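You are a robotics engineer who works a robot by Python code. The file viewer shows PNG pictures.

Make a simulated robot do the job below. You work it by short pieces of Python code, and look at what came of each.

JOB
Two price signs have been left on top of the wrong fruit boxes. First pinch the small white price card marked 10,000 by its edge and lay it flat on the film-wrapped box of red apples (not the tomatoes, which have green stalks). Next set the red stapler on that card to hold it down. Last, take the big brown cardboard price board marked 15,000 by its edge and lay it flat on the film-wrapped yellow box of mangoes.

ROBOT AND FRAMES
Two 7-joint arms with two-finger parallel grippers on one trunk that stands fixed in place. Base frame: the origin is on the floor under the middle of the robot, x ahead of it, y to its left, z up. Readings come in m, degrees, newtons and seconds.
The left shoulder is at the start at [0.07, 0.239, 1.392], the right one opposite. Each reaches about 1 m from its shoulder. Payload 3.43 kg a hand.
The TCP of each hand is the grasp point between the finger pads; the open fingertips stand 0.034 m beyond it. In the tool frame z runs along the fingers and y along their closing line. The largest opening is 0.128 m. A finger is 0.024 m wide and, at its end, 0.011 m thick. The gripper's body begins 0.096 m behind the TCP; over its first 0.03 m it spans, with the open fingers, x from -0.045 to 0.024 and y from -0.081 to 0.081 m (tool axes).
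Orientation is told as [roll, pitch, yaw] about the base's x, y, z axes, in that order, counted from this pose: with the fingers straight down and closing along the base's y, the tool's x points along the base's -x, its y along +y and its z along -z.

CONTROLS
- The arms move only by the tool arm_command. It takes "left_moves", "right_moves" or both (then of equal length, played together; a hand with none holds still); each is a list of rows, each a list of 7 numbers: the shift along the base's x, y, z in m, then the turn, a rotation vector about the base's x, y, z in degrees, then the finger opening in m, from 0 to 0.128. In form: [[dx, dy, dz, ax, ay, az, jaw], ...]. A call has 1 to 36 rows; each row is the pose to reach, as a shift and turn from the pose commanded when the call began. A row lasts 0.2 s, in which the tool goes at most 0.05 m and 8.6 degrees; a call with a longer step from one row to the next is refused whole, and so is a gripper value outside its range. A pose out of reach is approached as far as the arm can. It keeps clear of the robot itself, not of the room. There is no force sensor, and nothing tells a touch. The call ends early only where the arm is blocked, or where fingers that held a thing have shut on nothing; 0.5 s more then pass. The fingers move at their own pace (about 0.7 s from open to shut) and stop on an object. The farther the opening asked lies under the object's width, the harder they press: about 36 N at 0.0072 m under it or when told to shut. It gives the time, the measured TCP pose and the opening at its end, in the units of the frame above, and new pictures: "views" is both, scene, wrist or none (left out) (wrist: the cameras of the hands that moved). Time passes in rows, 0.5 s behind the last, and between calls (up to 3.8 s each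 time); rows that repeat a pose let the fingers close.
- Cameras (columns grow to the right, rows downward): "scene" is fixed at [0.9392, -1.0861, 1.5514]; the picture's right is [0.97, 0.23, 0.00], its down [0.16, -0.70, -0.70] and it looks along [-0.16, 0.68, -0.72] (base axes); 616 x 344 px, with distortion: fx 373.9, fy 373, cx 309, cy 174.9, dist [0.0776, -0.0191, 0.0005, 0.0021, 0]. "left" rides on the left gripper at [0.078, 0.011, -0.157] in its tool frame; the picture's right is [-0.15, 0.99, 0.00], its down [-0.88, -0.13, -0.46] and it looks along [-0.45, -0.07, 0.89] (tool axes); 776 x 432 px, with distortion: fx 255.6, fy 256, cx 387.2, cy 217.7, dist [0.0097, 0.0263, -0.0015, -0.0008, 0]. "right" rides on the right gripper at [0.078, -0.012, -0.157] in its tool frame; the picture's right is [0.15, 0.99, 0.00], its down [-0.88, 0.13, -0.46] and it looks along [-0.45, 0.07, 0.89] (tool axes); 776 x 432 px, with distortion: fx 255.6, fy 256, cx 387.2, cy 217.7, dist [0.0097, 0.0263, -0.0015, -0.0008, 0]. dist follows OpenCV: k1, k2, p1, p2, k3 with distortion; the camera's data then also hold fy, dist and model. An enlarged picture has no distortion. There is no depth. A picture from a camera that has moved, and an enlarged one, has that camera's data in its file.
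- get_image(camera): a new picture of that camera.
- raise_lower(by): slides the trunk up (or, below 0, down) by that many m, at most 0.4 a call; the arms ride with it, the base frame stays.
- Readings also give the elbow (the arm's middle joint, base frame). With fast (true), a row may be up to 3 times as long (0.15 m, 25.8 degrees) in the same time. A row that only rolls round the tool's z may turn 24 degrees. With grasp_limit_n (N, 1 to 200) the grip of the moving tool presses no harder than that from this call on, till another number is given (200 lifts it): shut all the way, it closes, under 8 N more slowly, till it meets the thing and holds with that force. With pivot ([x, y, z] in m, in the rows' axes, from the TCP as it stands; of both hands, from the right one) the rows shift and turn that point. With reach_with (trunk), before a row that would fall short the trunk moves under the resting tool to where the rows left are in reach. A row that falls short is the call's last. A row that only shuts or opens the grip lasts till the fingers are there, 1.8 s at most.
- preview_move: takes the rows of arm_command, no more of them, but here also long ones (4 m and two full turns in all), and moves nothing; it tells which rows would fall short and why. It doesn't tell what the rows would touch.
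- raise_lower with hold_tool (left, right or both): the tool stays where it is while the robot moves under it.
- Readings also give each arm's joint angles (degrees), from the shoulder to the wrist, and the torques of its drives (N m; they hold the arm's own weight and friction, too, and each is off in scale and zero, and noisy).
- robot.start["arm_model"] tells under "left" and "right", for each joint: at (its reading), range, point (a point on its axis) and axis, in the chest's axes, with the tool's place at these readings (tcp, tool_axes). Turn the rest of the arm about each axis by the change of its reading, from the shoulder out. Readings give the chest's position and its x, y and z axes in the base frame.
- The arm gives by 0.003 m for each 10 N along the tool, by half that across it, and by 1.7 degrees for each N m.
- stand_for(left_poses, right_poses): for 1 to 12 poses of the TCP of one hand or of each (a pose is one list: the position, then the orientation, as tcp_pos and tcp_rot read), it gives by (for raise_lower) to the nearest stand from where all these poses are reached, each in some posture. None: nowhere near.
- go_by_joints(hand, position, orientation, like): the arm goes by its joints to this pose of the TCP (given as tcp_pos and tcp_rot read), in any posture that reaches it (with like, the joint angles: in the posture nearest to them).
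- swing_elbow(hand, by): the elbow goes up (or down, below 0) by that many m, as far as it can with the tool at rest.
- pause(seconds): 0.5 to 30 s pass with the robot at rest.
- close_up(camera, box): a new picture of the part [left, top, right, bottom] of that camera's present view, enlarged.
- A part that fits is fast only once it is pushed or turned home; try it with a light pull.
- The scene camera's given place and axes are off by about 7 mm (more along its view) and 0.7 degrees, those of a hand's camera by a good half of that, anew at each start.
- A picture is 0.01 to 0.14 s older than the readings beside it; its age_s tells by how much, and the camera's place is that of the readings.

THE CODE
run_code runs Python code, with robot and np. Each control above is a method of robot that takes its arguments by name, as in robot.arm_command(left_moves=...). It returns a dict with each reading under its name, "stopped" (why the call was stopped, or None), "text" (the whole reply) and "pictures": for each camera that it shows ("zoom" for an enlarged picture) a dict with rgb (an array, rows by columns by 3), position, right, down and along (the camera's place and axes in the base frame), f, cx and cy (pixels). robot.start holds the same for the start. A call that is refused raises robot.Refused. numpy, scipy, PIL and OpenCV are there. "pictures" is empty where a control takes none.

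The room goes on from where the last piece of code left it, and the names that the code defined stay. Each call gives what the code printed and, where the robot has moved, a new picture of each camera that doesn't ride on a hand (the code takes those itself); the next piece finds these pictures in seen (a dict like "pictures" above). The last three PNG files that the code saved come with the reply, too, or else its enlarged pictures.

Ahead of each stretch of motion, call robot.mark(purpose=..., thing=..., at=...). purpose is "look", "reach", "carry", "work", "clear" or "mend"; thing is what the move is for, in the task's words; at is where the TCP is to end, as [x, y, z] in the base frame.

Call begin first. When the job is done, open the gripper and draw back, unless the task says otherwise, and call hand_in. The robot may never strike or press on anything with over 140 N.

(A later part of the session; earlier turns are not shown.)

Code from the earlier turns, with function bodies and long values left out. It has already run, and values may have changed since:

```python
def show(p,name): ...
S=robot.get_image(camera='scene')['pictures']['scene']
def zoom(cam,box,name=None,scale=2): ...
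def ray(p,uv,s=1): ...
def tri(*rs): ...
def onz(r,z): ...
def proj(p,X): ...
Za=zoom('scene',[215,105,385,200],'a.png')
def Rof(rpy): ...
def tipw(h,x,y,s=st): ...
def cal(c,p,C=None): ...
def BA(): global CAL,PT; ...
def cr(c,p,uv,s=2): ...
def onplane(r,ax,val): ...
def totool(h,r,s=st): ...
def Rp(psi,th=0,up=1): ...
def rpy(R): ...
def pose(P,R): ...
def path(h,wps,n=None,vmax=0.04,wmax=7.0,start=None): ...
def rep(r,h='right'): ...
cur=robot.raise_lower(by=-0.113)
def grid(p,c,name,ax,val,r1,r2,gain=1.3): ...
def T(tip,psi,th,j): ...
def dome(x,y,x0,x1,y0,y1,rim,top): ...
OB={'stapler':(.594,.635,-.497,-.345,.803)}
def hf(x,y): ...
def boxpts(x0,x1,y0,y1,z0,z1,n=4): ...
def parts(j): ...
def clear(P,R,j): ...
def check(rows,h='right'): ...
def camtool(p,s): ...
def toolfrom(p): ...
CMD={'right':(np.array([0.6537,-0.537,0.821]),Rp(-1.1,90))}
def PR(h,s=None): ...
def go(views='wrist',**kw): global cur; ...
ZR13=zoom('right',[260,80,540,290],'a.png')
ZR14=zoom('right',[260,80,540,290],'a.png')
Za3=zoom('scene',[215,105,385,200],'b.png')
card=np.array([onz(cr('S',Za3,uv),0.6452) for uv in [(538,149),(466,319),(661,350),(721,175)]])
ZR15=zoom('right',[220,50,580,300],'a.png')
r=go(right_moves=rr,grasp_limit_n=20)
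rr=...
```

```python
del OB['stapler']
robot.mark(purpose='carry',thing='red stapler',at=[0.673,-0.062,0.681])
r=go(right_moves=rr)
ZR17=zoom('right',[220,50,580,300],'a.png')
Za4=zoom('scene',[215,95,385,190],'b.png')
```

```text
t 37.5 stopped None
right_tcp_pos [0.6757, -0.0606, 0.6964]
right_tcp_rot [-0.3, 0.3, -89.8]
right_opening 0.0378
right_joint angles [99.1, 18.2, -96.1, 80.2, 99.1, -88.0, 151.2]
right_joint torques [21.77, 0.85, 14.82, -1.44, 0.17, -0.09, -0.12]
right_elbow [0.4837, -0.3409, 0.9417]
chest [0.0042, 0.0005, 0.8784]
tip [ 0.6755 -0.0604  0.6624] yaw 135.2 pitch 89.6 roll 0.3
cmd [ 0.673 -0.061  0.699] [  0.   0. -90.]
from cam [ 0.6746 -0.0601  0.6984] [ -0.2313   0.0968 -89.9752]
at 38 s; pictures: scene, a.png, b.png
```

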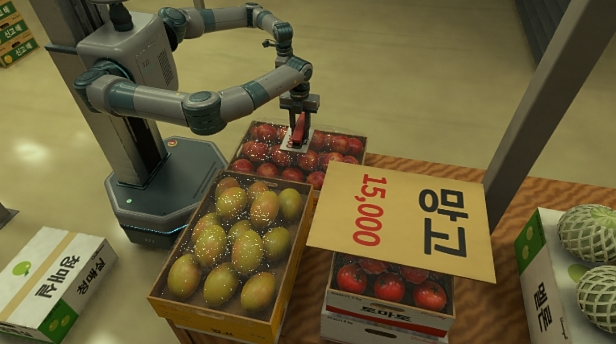

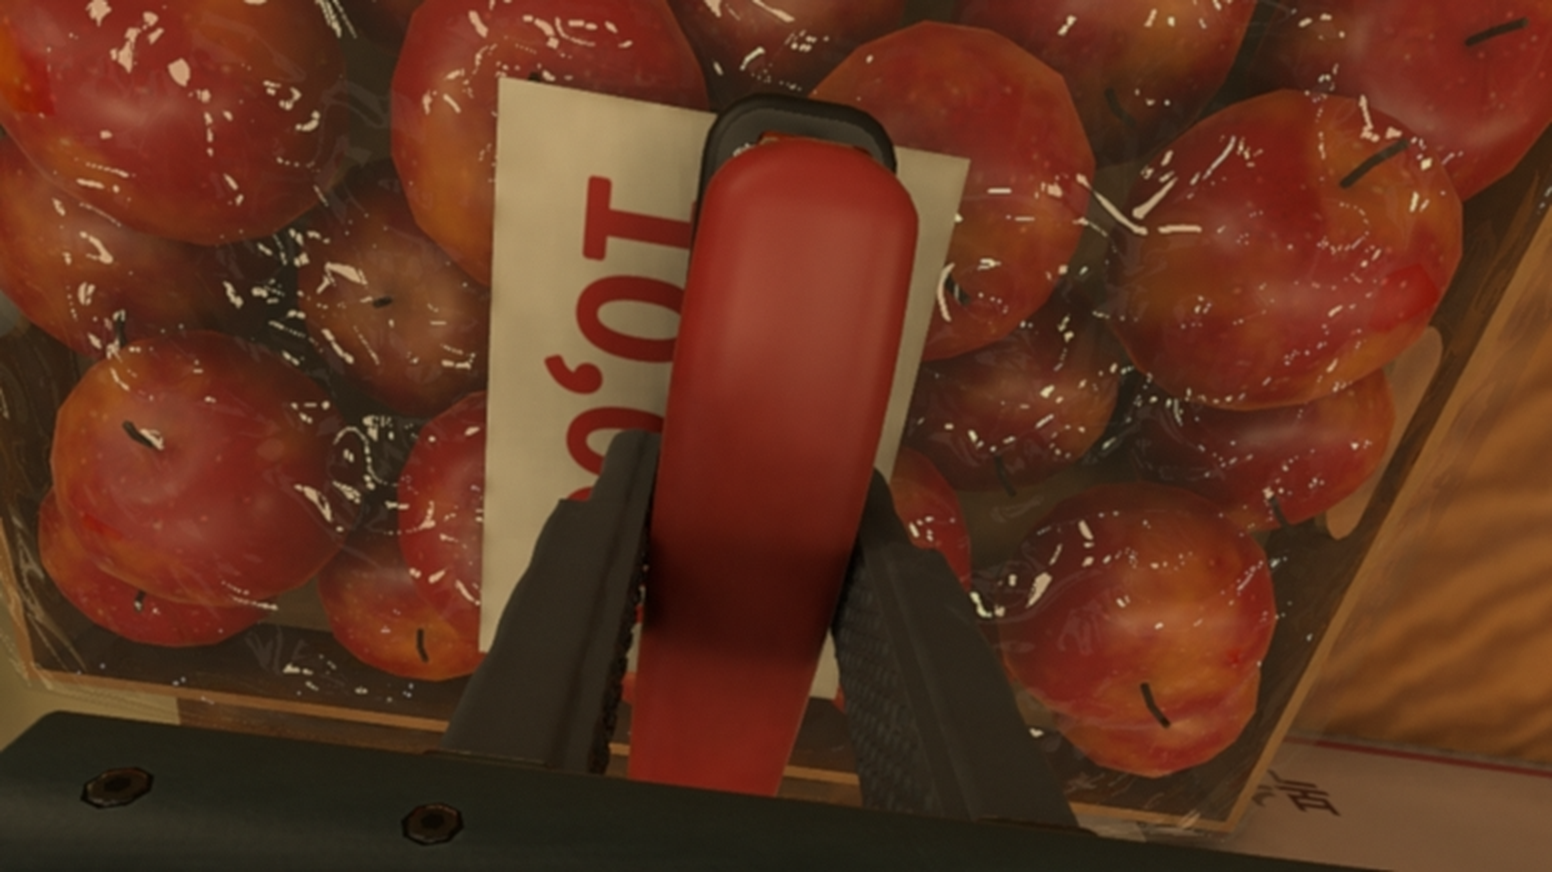

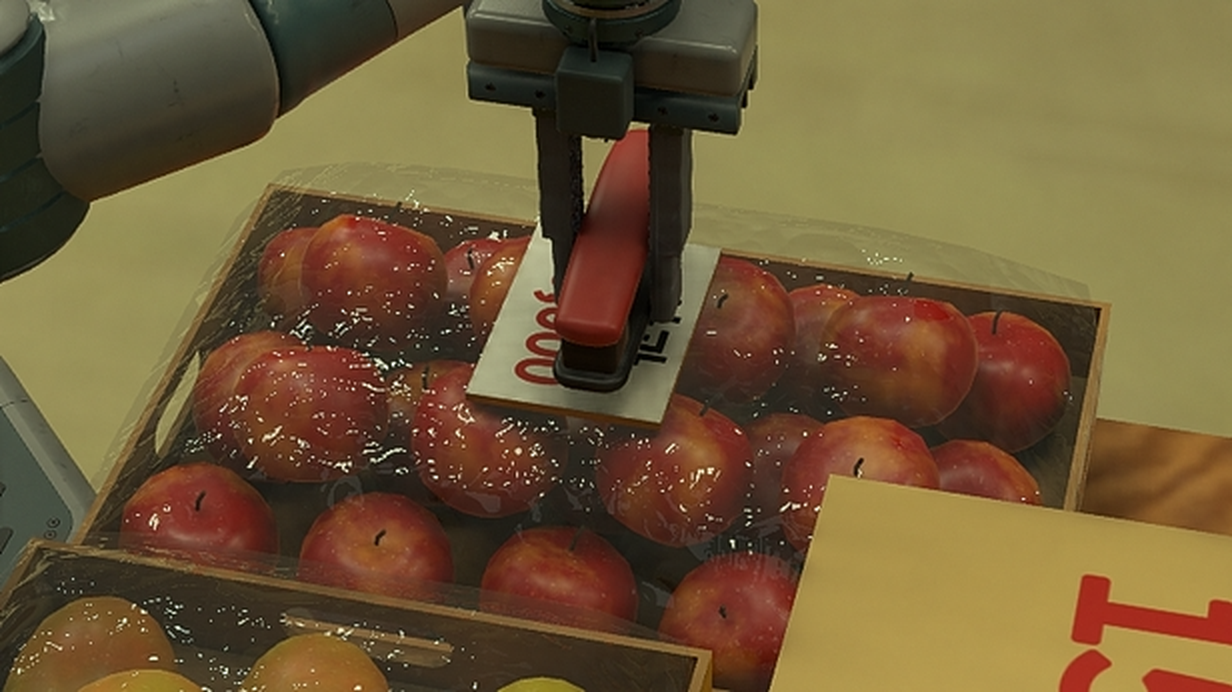

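```python
rr=path('right',[T([0.672,-0.063,0.6475],0,90,0.015)],vmax=0.012)
rr+=[rr[-1][:6]+[0.075]]
r=go(right_moves=rr)
ZR18=zoom('right',[220,50,580,300],'a.png')
if r['stopped'] is None and r['right_opening']>0.06:
    robot.mark(purpose='clear',thing='red stapler',at=[0.672,-0.063,0.82])
    c0=np.array(cur['chest position']);cur=robot.raise_lower(by=0.14);rep(cur)
    R4=robot.get_image(camera='right')['pictures']['right'];show(R4,'c.png');print(toolfrom(R4)[0],np.array(cur['chest position'])-c0)
Za5=zoom('scene',[215,95,385,190],'b.png')
```

```text
t 38.8 stopped None
right_tcp_pos [0.6735, -0.0615, 0.6805]
right_tcp_rot [-0.3, 0.2, -89.8]
right_opening 0.0746
right_joint angles [98.5, 18.5, -97.7, 80.9, 98.8, -86.2, 151.4]
right_joint torques [20.33, -0.34, 13.58, -1.66, 0.14, 0.05, -0.02]
right_elbow [0.4849, -0.3436, 0.9327]
chest [0.0041, 0.0005, 0.8782]
tip [ 0.6733 -0.0614  0.6465] yaw 146.5 pitch 89.6 roll 0.2
cmd [ 0.672  -0.063   0.6815] [  0.   0. -90.]
from cam [ 0.6722 -0.0634  0.6796] [ -0.2858   0.0183 -89.8848]
t 41.1 stopped None
right_tcp_pos [0.675, -0.0623, 0.818]
right_tcp_rot [-0.4, 0.2, -89.8]
right_opening 0.0746
right_joint angles [98.4, 18.5, -97.8, 80.9, 98.8, -86.1, 151.4]
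right_joint torques [21.13, 0.85, 13.9, -0.51, 0.21, -0.12, -0.07]
right_elbow [0.4807, -0.3426, 1.0732]
chest [0.0045, 0.0008, 1.0194]
tip [ 0.6748 -0.0622  0.784 ] yaw 153.6 pitch 89.6 roll 0.2
[ 0.6719 -0.0634  0.8184] [0.0004 0.0003 0.1412]
at 41 s; pictures: scene, a.png, c.png, b.png
```

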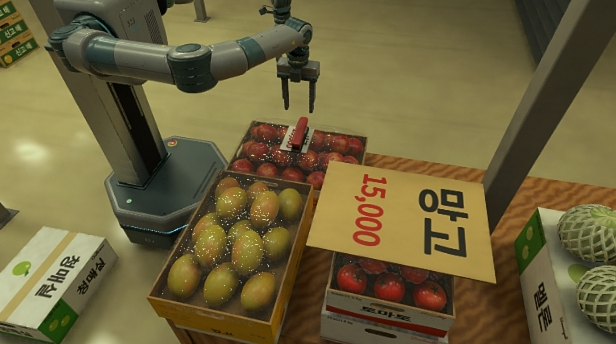

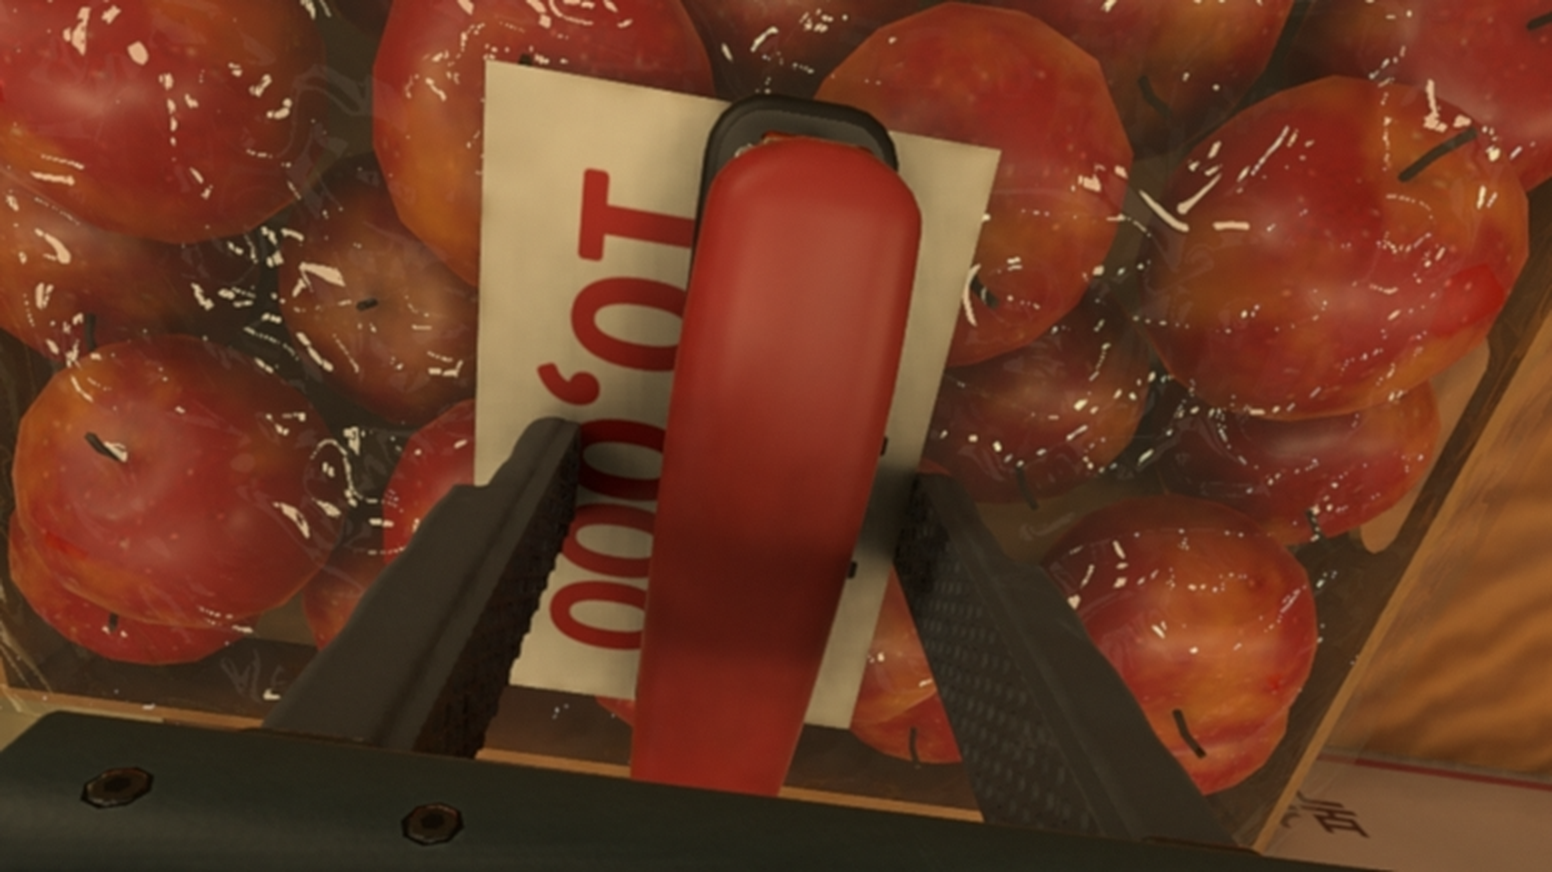

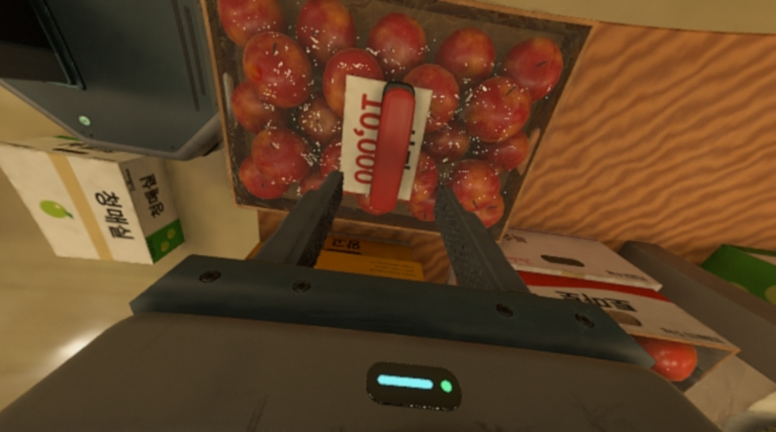

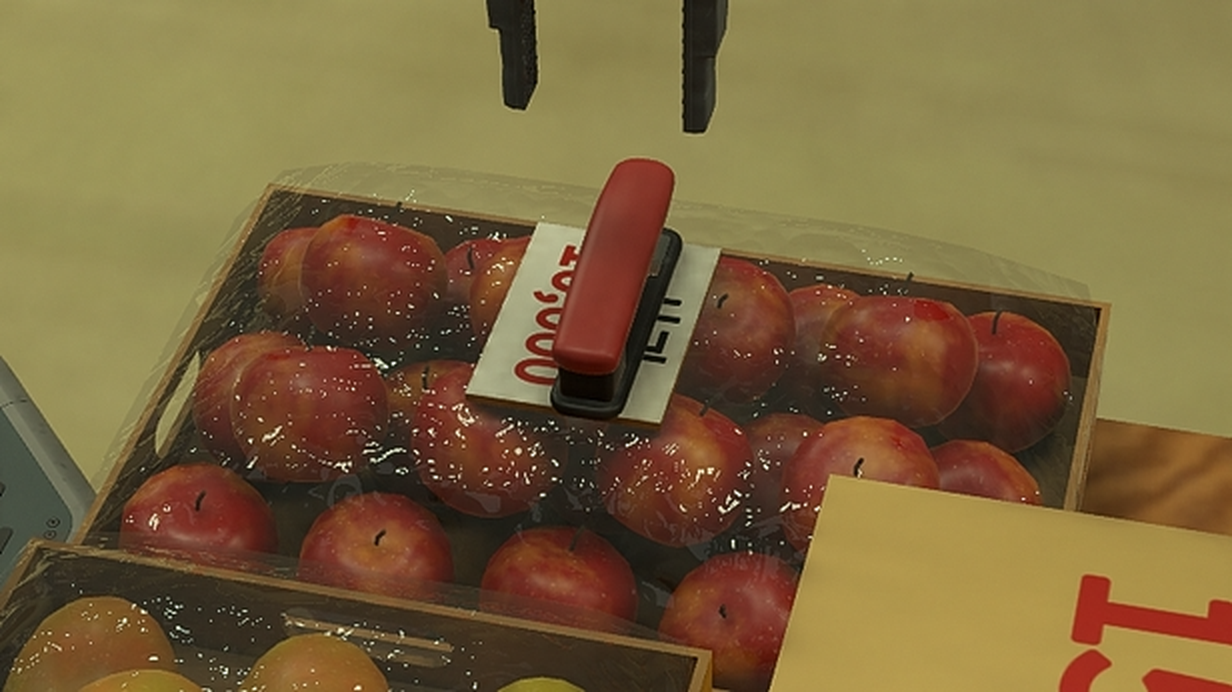

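```python
CMD['right']=(np.array([0.673,-0.063,0.820]),CMD['right'][1])
OB['stapler']=(.65,.695,-.135,.02,.705);OB['board']=(.822,1.246,-.603,-.299,.797)
w1=[T([0.695,-0.19,0.835],0,63,0.08),T([0.752,-0.38,0.848],0,28,0.086),T([0.797,-0.4515,0.828],0,9,0.086)]
rr=path('right',w1);check(rr)
w2=[T([0.878,-0.4515,0.823],0,6,0.086),T([0.86,-0.455,0.85],0,0,0.086),T([0.55,-0.51,0.84],0,0,0.086),T([0.458,-0.521,0.749],0,0,0.086),T([0.37,-0.521,0.749],0,0,0.086)]
print(robot.preview_move(right_moves=path('right',w1+w2,n=36))['text'])
```

```text
[ 0.675 -0.078  0.794] 0.076 {'tip': 0.153, 'fing': 0.187, 'body': 0.217, 'cam': 0.273, 'wrist': 0.274}
[ 0.68  -0.109  0.811] 0.077 {'tip': 0.164, 'fing': 0.196, 'body': 0.234, 'cam': 0.289, 'wrist': 0.29}
[ 0.686 -0.141  0.824] 0.078 {'tip': 0.171, 'fing': 0.202, 'body': 0.247, 'cam': 0.352, 'wrist': 0.311}
[ 0.692 -0.174  0.833] 0.079 {'tip': 0.177, 'fing': 0.206, 'body': 0.281, 'cam': 0.349, 'wrist': 0.319}
[ 0.699 -0.209  0.836] 0.081 {'tip': 0.198, 'fing': 0.224, 'body': 0.282, 'cam': 0.339, 'wrist': 0.33}
[ 0.708 -0.247  0.838] 0.082 {'tip': 0.806, 'fing': 0.829, 'body': 0.234, 'cam': 0.325, 'wrist': 0.254}
[ 0.719 -0.286  0.841] 0.083 {'tip': 0.105, 'fing': 0.124, 'body': 0.161, 'cam': 0.327, 'wrist': 0.197}
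[ 0.731 -0.325  0.843] 0.084 {'tip': 0.064, 'fing': 0.08, 'body': 0.121, 'cam': 0.932, 'wrist': 0.17}
[ 0.744 -0.361  0.846] 0.085 {'tip': 0.057, 'fing': 0.066, 'body': 0.104, 'cam': 0.212, 'wrist': 0.152}
[ 0.757 -0.391  0.848] 0.086 {'tip': 0.064, 'fing': 0.061, 'body': 0.088, 'cam': 0.161, 'wrist': 0.131}
[ 0.773 -0.418  0.843] 0.086 {'tip': 0.062, 'fing': 0.054, 'body': 0.066, 'cam': 0.123, 'wrist': 0.103}
[ 0.79  -0.443  0.832] 0.086 {'tip': 0.061, 'fing': 0.041, 'body': 0.039, 'cam': 0.09, 'wrist': 0.07}
[ 0.797 -0.452  0.828] 0.086 {'tip': 0.063, 'fing': 0.036, 'body': 0.028, 'cam': 0.076, 'wrist': 0.056}
every row is in reach
every row is in reach
at 41 s; pictures: scene
```

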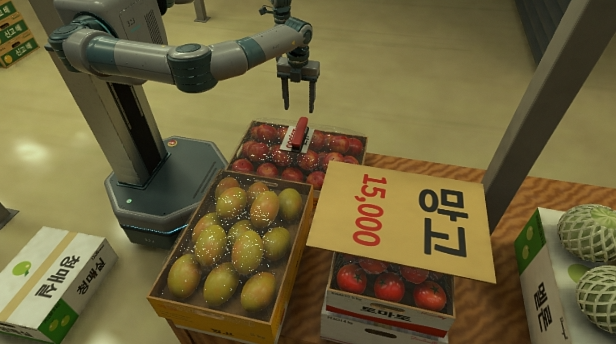

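```python
robot.mark(purpose='reach',thing='big brown cardboard price board marked 15,000',at=[0.844,-0.4515,0.827])
r=go(right_moves=rr);show(r['pictures']['right'],'c.png')
ZR19=zoom('right',[220,50,580,300],'a.png')
Zb2=zoom('scene',[290,145,510,300],'b.png')
print(proj(cal('R',ZR19),[[.824,y,.797] for y in (-.38,-.45,-.52)])*2+.5)
```

```text
t 45.4 stopped None
right_tcp_pos [0.7642, -0.4509, 0.833]
right_tcp_rot [80.6, -0.1, -89.8]
right_opening 0.0866
right_joint angles [50.1, 65.6, -60.1, 104.2, -5.3, -34.9, 172.3]
right_joint torques [13.06, 15.39, 14.85, 4.35, -0.17, 0.04, -0.1]
right_elbow [0.236, -0.6172, 0.9004]
chest [0.0029, -0.0008, 1.0184]
tip [ 0.7977 -0.4508  0.8274] yaw 0.2 pitch 9.4 roll -0.1
cmd [ 0.7634 -0.4515  0.8333] [ 81.   0. -90.]
from cam [ 0.764  -0.4527  0.8338] [ 80.571    0.074  -89.8492]
[[677.7293 120.2342]
 [644.6332 425.7112]
 [619.495  657.7363]]
at 45 s; pictures: scene, c.png, a.png, b.png
```

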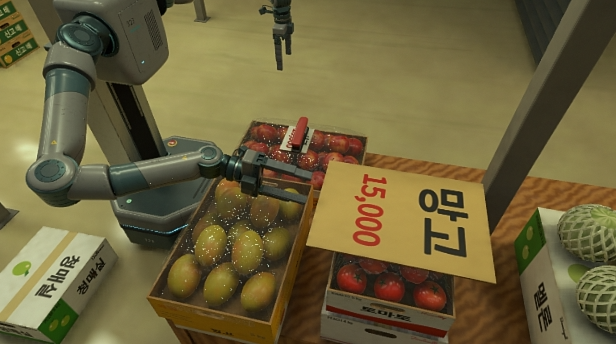

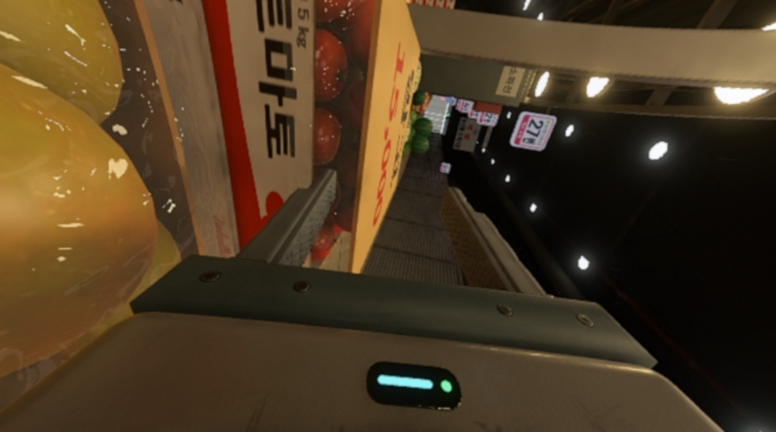

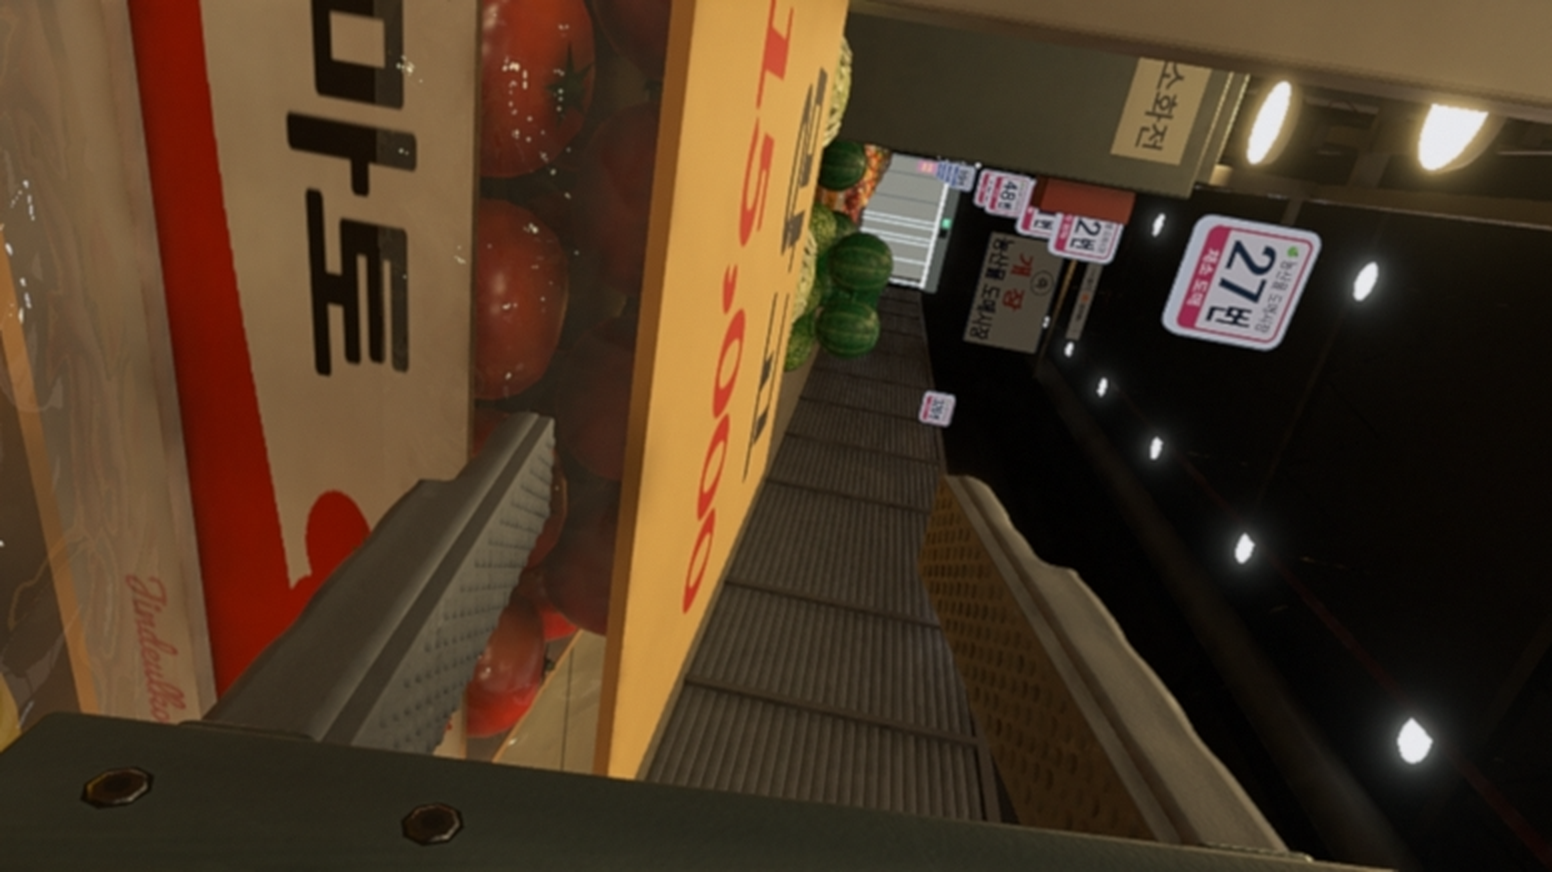

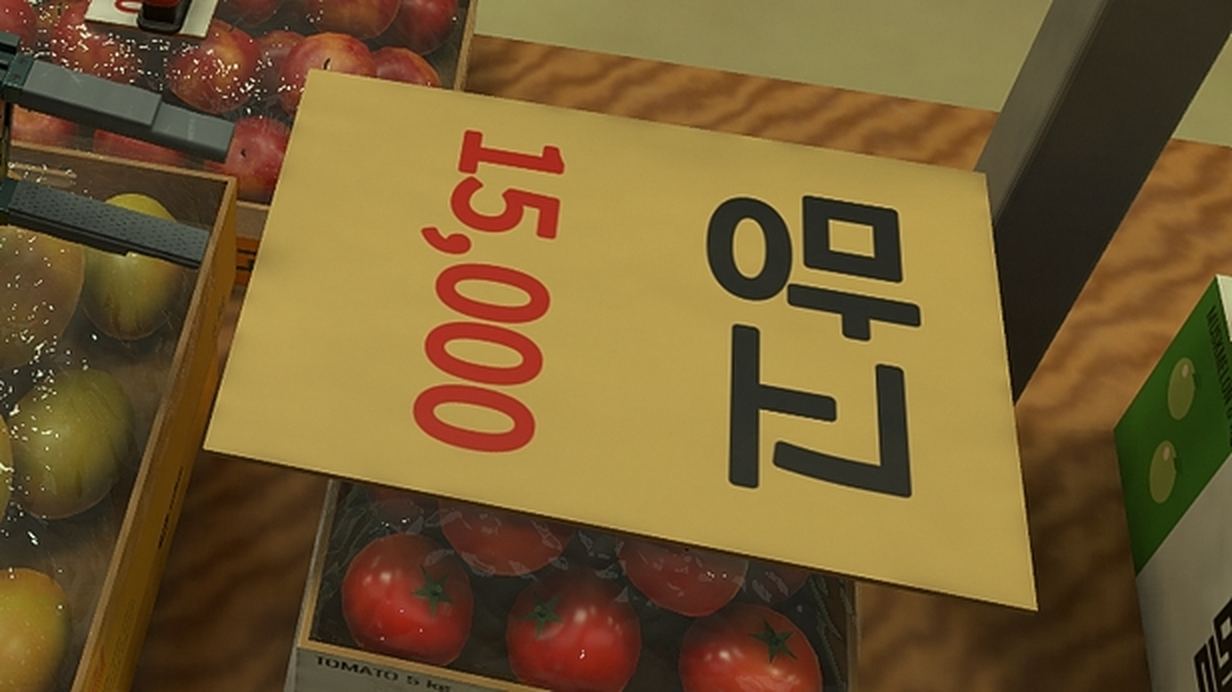

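```python
del OB['board']
rr=path('right',[T([0.875,-0.4515,0.820],0,5,0.082)],vmax=0.03);check(rr)
w2=[T([0.875,-0.4515,0.820],0,5,0.082),T([0.86,-0.455,0.845],0,0,0.),T([0.55,-0.51,0.84],0,0,0.),T([0.455,-0.521,0.749],0,0,0.),T([0.37,-0.521,0.749],0,0,0.)]
pv=robot.preview_move(right_moves=path('right',w2))['text'];print(pv)
if pv.startswith('every row'):
    rr+=[rr[-1][:6]+[0.0]]
    r=go(right_moves=rr,grasp_limit_n=36);show(r['pictures']['right'],'c.png')
    ZR20=zoom('right',[220,50,580,300],'a.png')
    Zb3=zoom('scene',[290,145,510,300],'b.png')
```

```text
[ 0.81  -0.452  0.827] 0.085 {'tip': 0.082, 'fing': 0.035, 'body': 0.025, 'cam': 0.073, 'wrist': 0.053}
[ 0.837 -0.452  0.824] 0.084 {'tip': 0.77, 'fing': 0.033, 'body': 0.019, 'cam': 0.065, 'wrist': 0.045}
[ 0.864 -0.452  0.821] 0.083 {'tip': 0.768, 'fing': 0.037, 'body': 0.016, 'cam': 0.058, 'wrist': 0.038}
[ 0.875 -0.452  0.82 ] 0.082 {'tip': 0.767, 'fing': 0.043, 'body': 0.014, 'cam': 0.055, 'wrist': 0.035}
every row is in reach
every row is in reach
t 47.8 stopped None
right_tcp_pos [0.844, -0.4493, 0.8235]
right_tcp_rot [84.3, 0.0, -89.9]
right_opening 0.0045
right_joint angles [44.3, 51.3, -44.0, 87.7, -2.5, -26.1, 155.4]
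right_joint torques [16.13, 15.42, 14.03, 6.28, -0.15, 0.6, -0.1]
right_elbow [0.2869, -0.5626, 0.8308]
chest [0.0033, -0.0007, 1.0186]
tip [ 0.8778 -0.4492  0.8201] yaw 0.1 pitch 5.7 roll 0.0
cmd [ 0.8411 -0.4515  0.823 ] [ 85.   0. -90.]
from cam [ 0.8434 -0.4525  0.8241] [ 84.2587   0.1312 -90.0203]
at 48 s; pictures: scene, c.png, a.png, b.png
```

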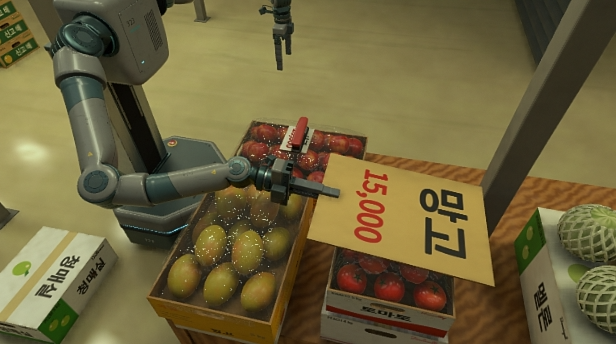

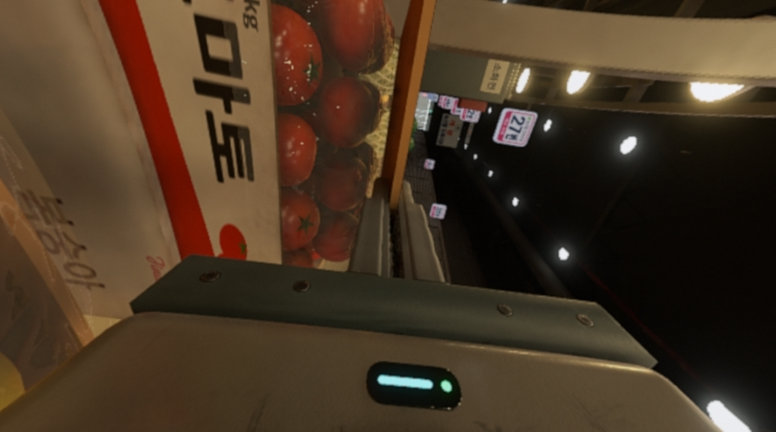

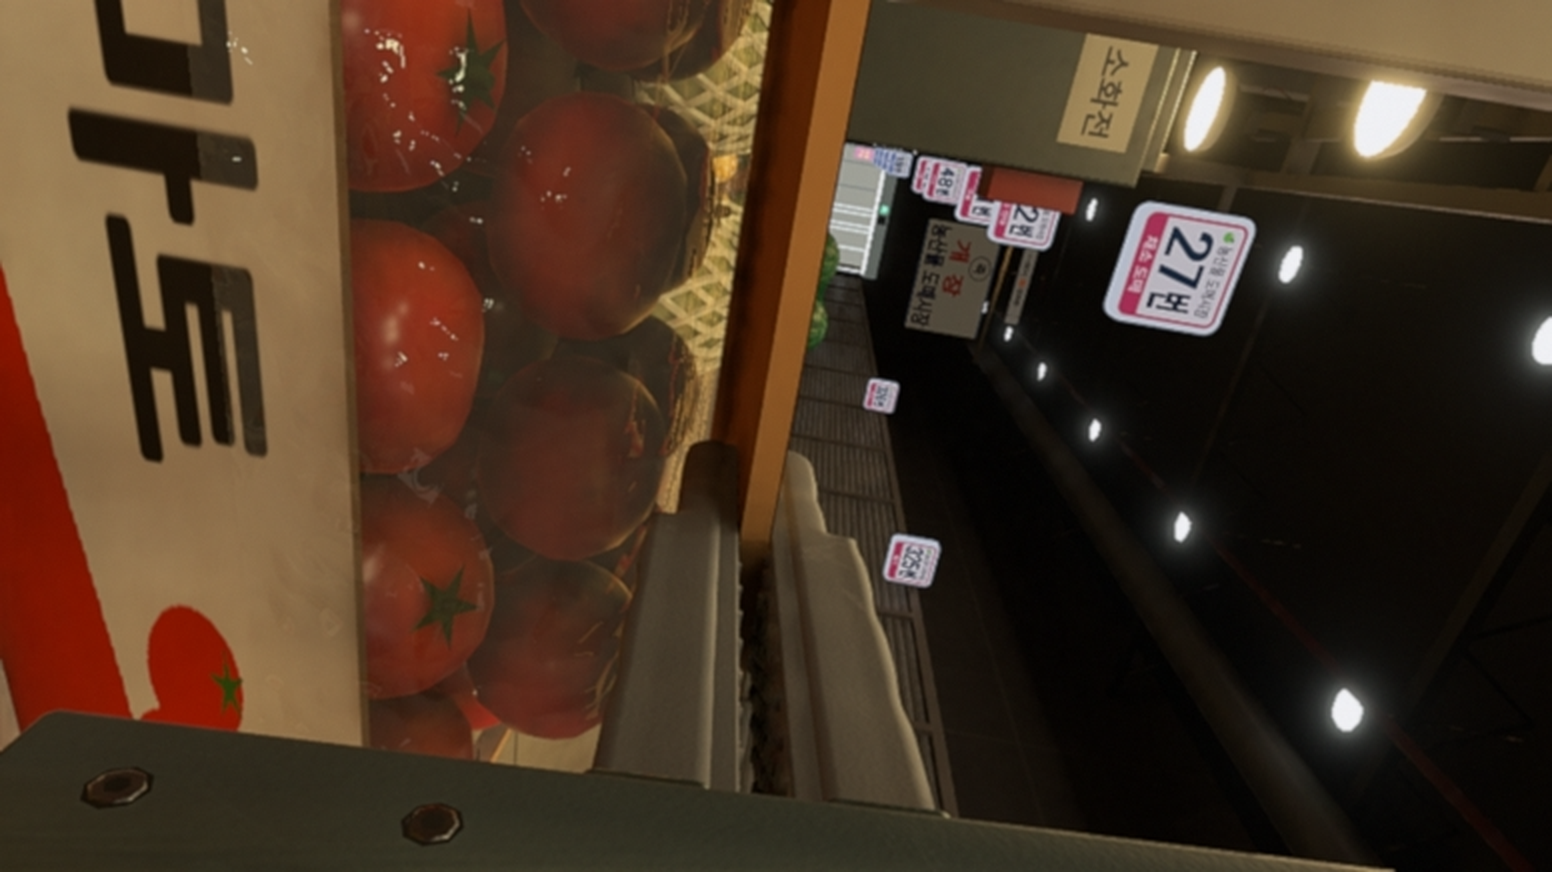

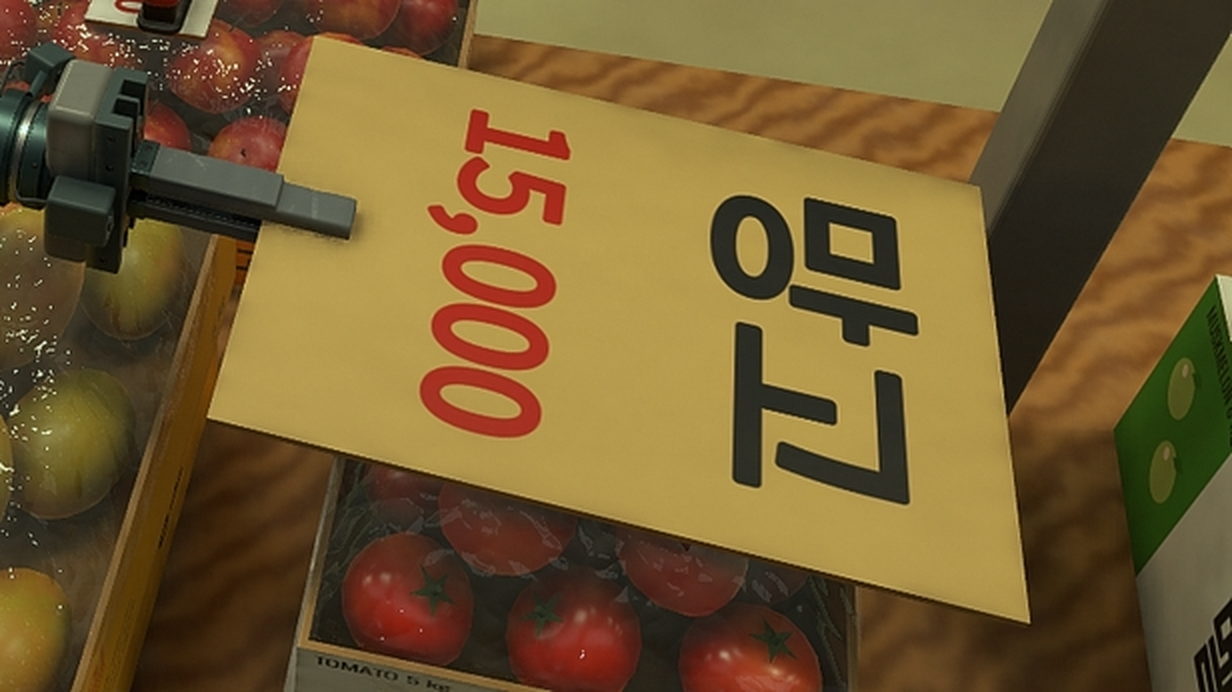

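```python
rr=path('right',[T([0.855,-0.454,0.848],0,-0.5,0.),T([0.575,-0.503,0.846],0,-0.7,0.),T([0.48,-0.519,0.817],0,-0.7,0.),T([0.454,-0.521,0.772],0,-0.7,0.)],vmax=0.034,wmax=3)
check(rr)
robot.mark(purpose='carry',thing='big brown cardboard price board marked 15,000',at=[0.42,-0.521,0.749])
r=go(right_moves=rr);show(r['pictures']['right'],'c.png')
ZR21=zoom('right',[220,50,580,300],'a.png')
Zb4=zoom('scene',[100,150,380,330],'b.png')
```

```text
[ 0.871 -0.452  0.829] 0.0 {'tip': 0.818, 'fing': 0.09, 'body': 0.019, 'cam': 0.06, 'wrist': 0.04}
[ 0.86  -0.453  0.846] 0.0 {'tip': 0.834, 'fing': 0.092, 'body': 0.026, 'cam': 0.067, 'wrist': 0.047}
[ 0.844 -0.456  0.848] 0.0 {'tip': 0.836, 'fing': 0.084, 'body': 0.025, 'cam': 0.065, 'wrist': 0.045}
[ 0.82  -0.459  0.848] 0.0 {'tip': 0.836, 'fing': 0.082, 'body': 0.025, 'cam': 0.065, 'wrist': 0.044}
[ 0.79  -0.465  0.848] 0.0 {'tip': 0.122, 'fing': 0.082, 'body': 0.025, 'cam': 0.065, 'wrist': 0.045}
[ 0.756 -0.471  0.848] 0.0 {'tip': 0.095, 'fing': 0.081, 'body': 0.025, 'cam': 0.065, 'wrist': 0.045}
[ 0.718 -0.477  0.848] 0.0 {'tip': 0.089, 'fing': 0.081, 'body': 0.025, 'cam': 0.065, 'wrist': 0.045}
[ 0.679 -0.484  0.847] 0.0 {'tip': 0.089, 'fing': 0.081, 'body': 0.025, 'cam': 0.075, 'wrist': 0.055}
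[ 0.641 -0.491  0.847] 0.0 {'tip': 0.088, 'fing': 0.081, 'body': 0.027, 'cam': 0.117, 'wrist': 0.097}
[ 0.604 -0.498  0.846] 0.0 {'tip': 0.088, 'fing': 0.081, 'body': 0.049, 'cam': 0.809, 'wrist': 0.788}
[ 0.57  -0.504  0.846] 0.0 {'tip': 0.087, 'fing': 0.08, 'body': 0.769, 'cam': 0.808, 'wrist': 0.787}
[ 0.535 -0.51   0.84 ] 0.0 {'tip': 0.082, 'fing': 0.083, 'body': 0.763, 'cam': 0.802, 'wrist': 0.781}
[ 0.502 -0.516  0.829] 0.0 {'tip': 0.079, 'fing': 0.101, 'body': 0.752, 'cam': 0.791, 'wrist': 0.77}
[ 0.477 -0.519  0.814] 0.0 {'tip': 0.083, 'fing': 0.794, 'body': 0.737, 'cam': 0.777, 'wrist': 0.755}
[ 0.459 -0.521  0.786] 0.0 {'tip': 0.078, 'fing': 0.766, 'body': 0.709, 'cam': 0.748, 'wrist': 0.727}
[ 0.454 -0.521  0.772] 0.0 {'tip': 0.072, 'fing': 0.751, 'body': 0.695, 'cam': 0.734, 'wrist': 0.713}
every row is in reach
t 51.7 stopped None
right_tcp_pos [0.4197, -0.5219, 0.7712]
right_tcp_rot [90.0, 0.0, -89.9]
right_opening 0.0045
right_joint angles [-47.7, 37.3, 34.0, 129.9, 5.1, -3.7, 133.7]
right_joint torques [-2.92, 13.84, 10.86, 9.15, 0.08, 0.93, -0.14]
right_elbow [-0.158, -0.5119, 0.777]
chest [0.0022, -0.0005, 1.0184]
tip [ 0.4537 -0.5218  0.7712] yaw 0.1 pitch 0.0 roll 0.0
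cmd [ 0.42   -0.521   0.7716] [ 90.7   0.  -90. ]
from cam [ 0.4189 -0.522   0.7723] [ 89.9528   0.0891 -89.9489]
at 52 s; pictures: scene, c.png, a.png, b.png
```

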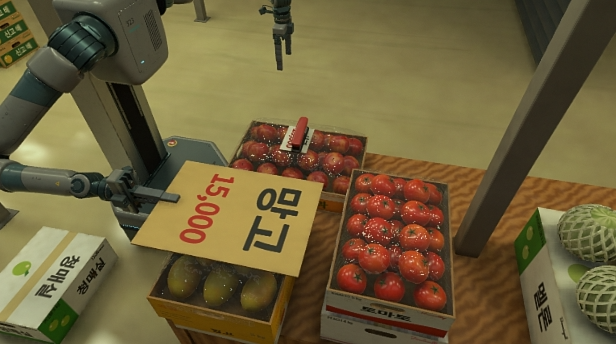

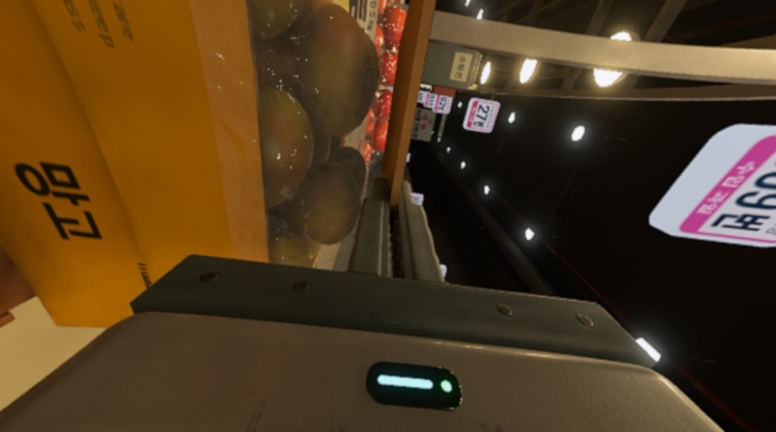

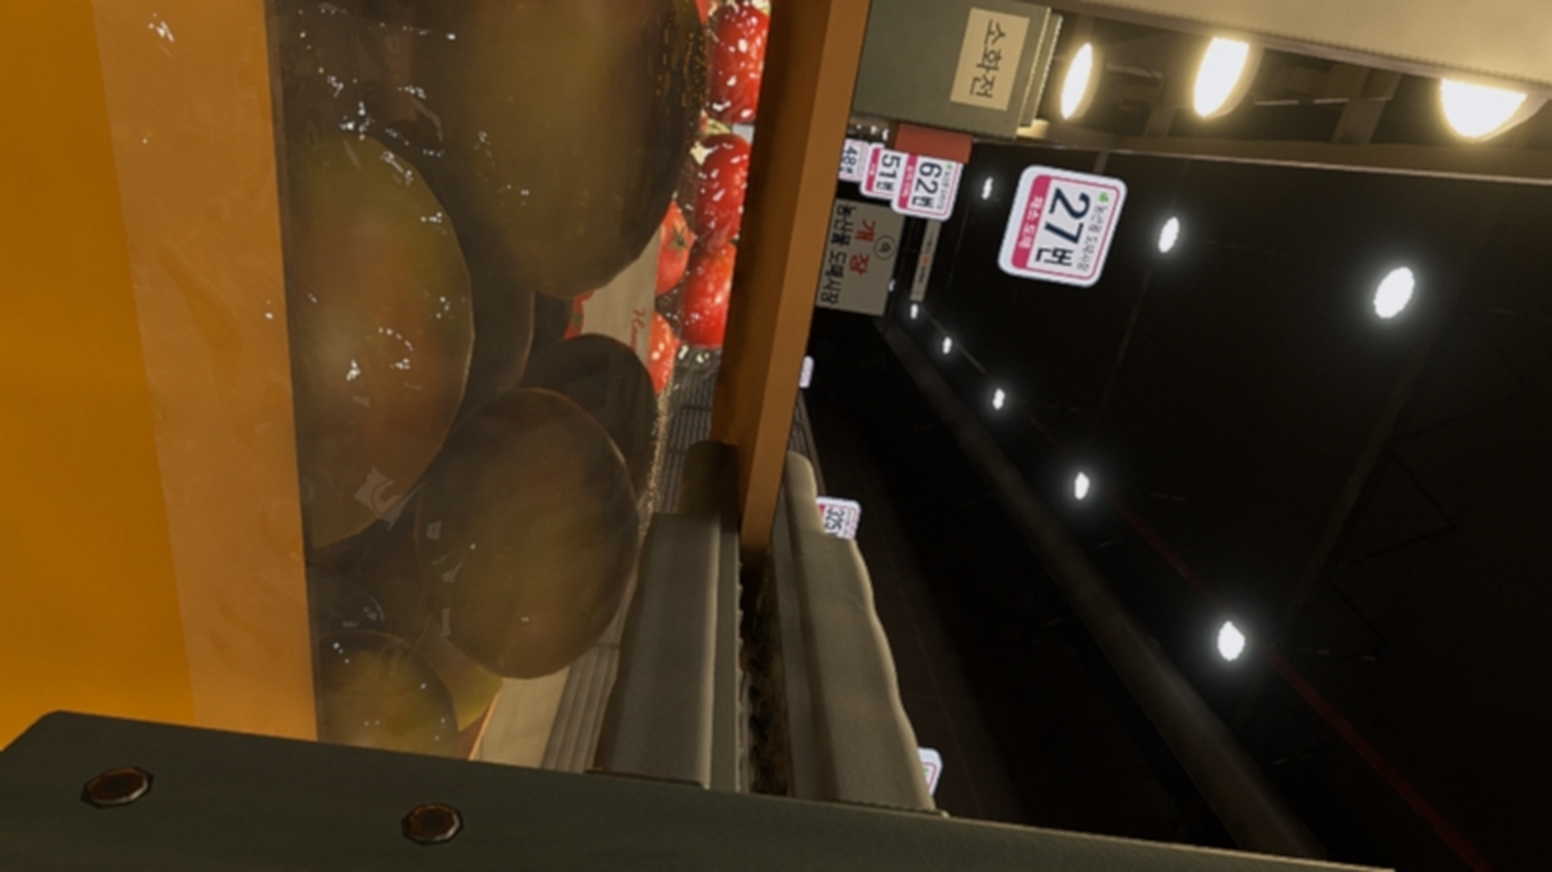

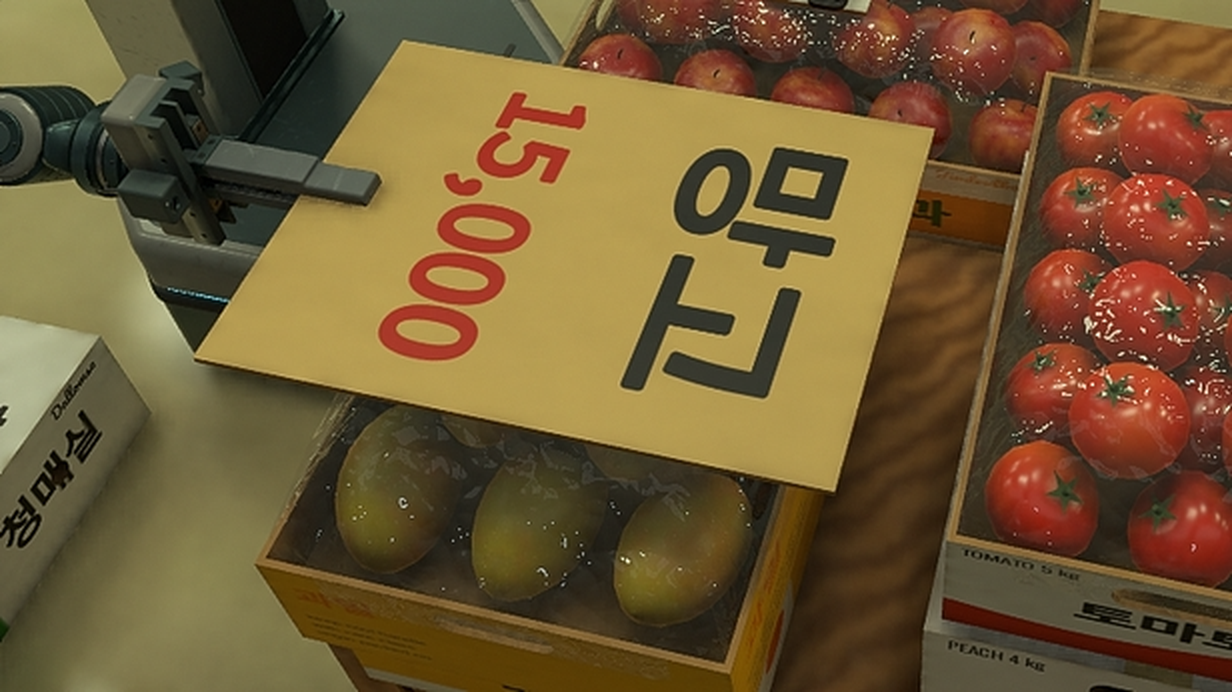

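```python
B=np.array([onz(cr('S',Zb4,uv),0.774) for uv in [(403,40),(193,357),(836,490),(935,128)]]);print(B,B.mean(0))
print('post foot',onz(cr('S',S,(10,212),1),0),'floor box',onz(cr('S',S,(104,237),1),0.17))
a=path('right',[T([0.455,-0.521,0.749],0,-0.3,0.)],vmax=0.012)
print(robot.preview_move(right_moves=path('right',[T([0.455,-0.521,0.749],0,-0.3,0.),T([0.39,-0.53,0.749],0,0,0.06),T([0.32,-0.57,0.749],0,0,0.128)]))['text'])
Zp=zoom('scene',[0,130,160,260],'a.png')
```

```text
[[ 0.4032 -0.3735  0.774 ]
 [ 0.4025 -0.672   0.774 ]
 [ 0.822  -0.6723  0.774 ]
 [ 0.8221 -0.3741  0.774 ]] [ 0.6124 -0.523   0.774 ]
post foot [-0.8254 -0.2132  0.    ] floor box [-0.1441 -0.3453  0.17  ]
every row is in reach
at 52 s; pictures: scene, a.png
```

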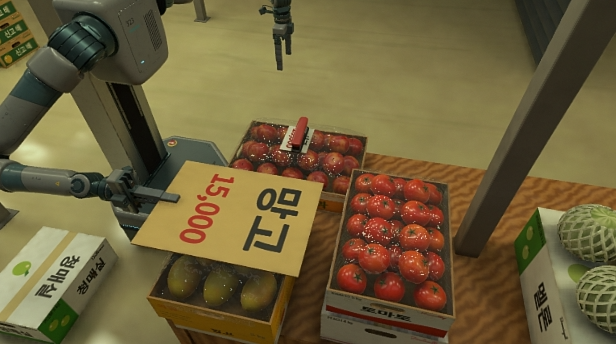

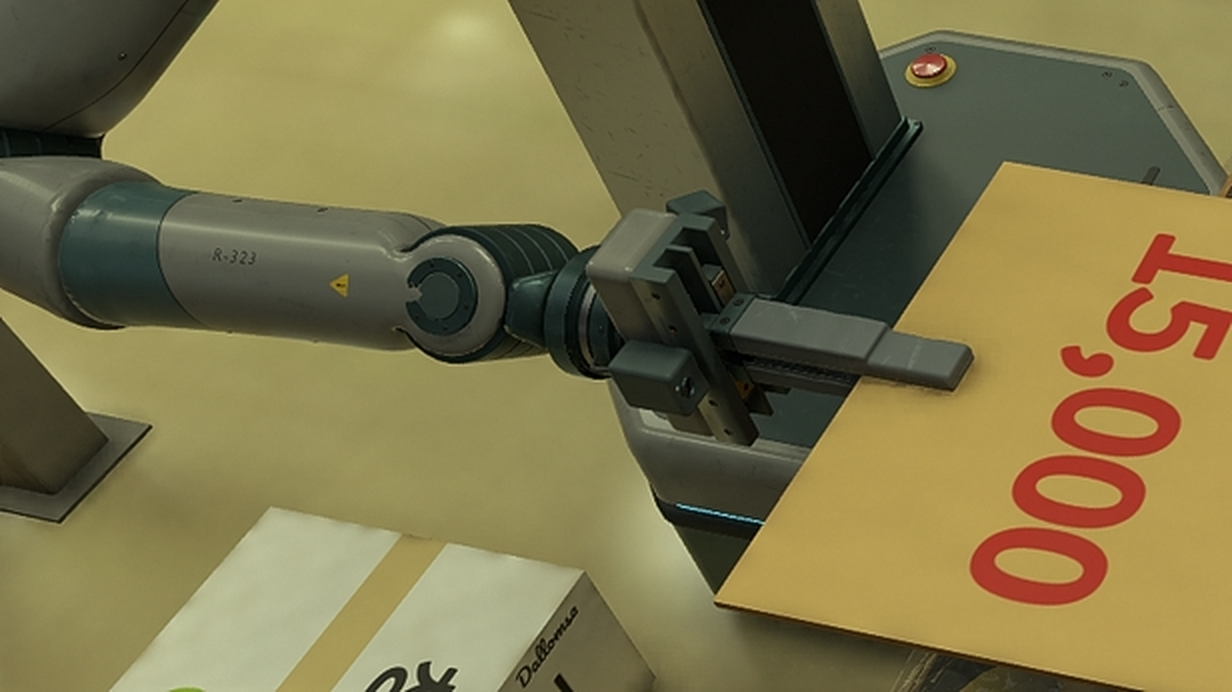

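```python
rr=path('right',[T([0.455,-0.520,0.7492],0,-0.3,0.)],vmax=0.012)
rr+=[rr[-1][:6]+[0.05]]
r=go(right_moves=rr)
if r['stopped'] is None and r['right_opening']>0.04:
    robot.mark(purpose='clear',thing='big brown cardboard price board marked 15,000',at=[0.276,-0.57,0.749])
    r=go(right_moves=path('right',[T([0.39,-0.528,0.749],0,0,0.075),T([0.31,-0.57,0.749],0,0,0.128)]))
    show(r['pictures']['right'],'c.png')
Zb5=zoom('scene',[100,150,380,330],'b.png')
Za6=zoom('scene',[215,95,385,190],'a.png')
```

```text
t 53.6 stopped None
right_tcp_pos [0.4225, -0.5197, 0.7488]
right_tcp_rot [90.3, 0.0, -89.8]
right_opening 0.0499
right_joint angles [-45.8, 35.8, 31.2, 127.1, 4.2, -1.2, 131.9]
right_joint torques [-2.91, 13.75, 9.98, 8.92, 0.15, 0.72, -0.1]
right_elbow [-0.1524, -0.5026, 0.765]
chest [0.0022, -0.0004, 1.0184]
tip [ 0.4565 -0.5196  0.749 ] yaw 0.2 pitch -0.3 roll 0.0
cmd [ 0.421 -0.52   0.749] [ 90.3   0.  -90. ]
from cam [ 0.4211 -0.5222  0.7489] [ 90.2633   0.2156 -89.8644]
t 55.3 stopped None
right_tcp_pos [0.2777, -0.5692, 0.7491]
right_tcp_rot [89.6, 0.1, -89.6]
right_opening 0.1279
right_joint angles [-66.7, 27.2, 45.0, 123.7, 1.5, 21.1, 139.7]
right_joint torques [-8.23, 7.5, 11.2, 7.52, 0.31, 0.63, -0.03]
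right_elbow [-0.258, -0.4566, 0.8485]
chest [0.0019, -0.0006, 1.0184]
tip [ 0.3117 -0.569   0.7489] yaw 0.4 pitch 0.4 roll 0.1
cmd [ 0.276 -0.57   0.749] [ 90.   0. -90.]
from cam [ 0.277  -0.5707  0.75  ] [ 89.5557   0.2143 -89.8759]
at 55 s; pictures: scene, c.png, b.png, a.png
```

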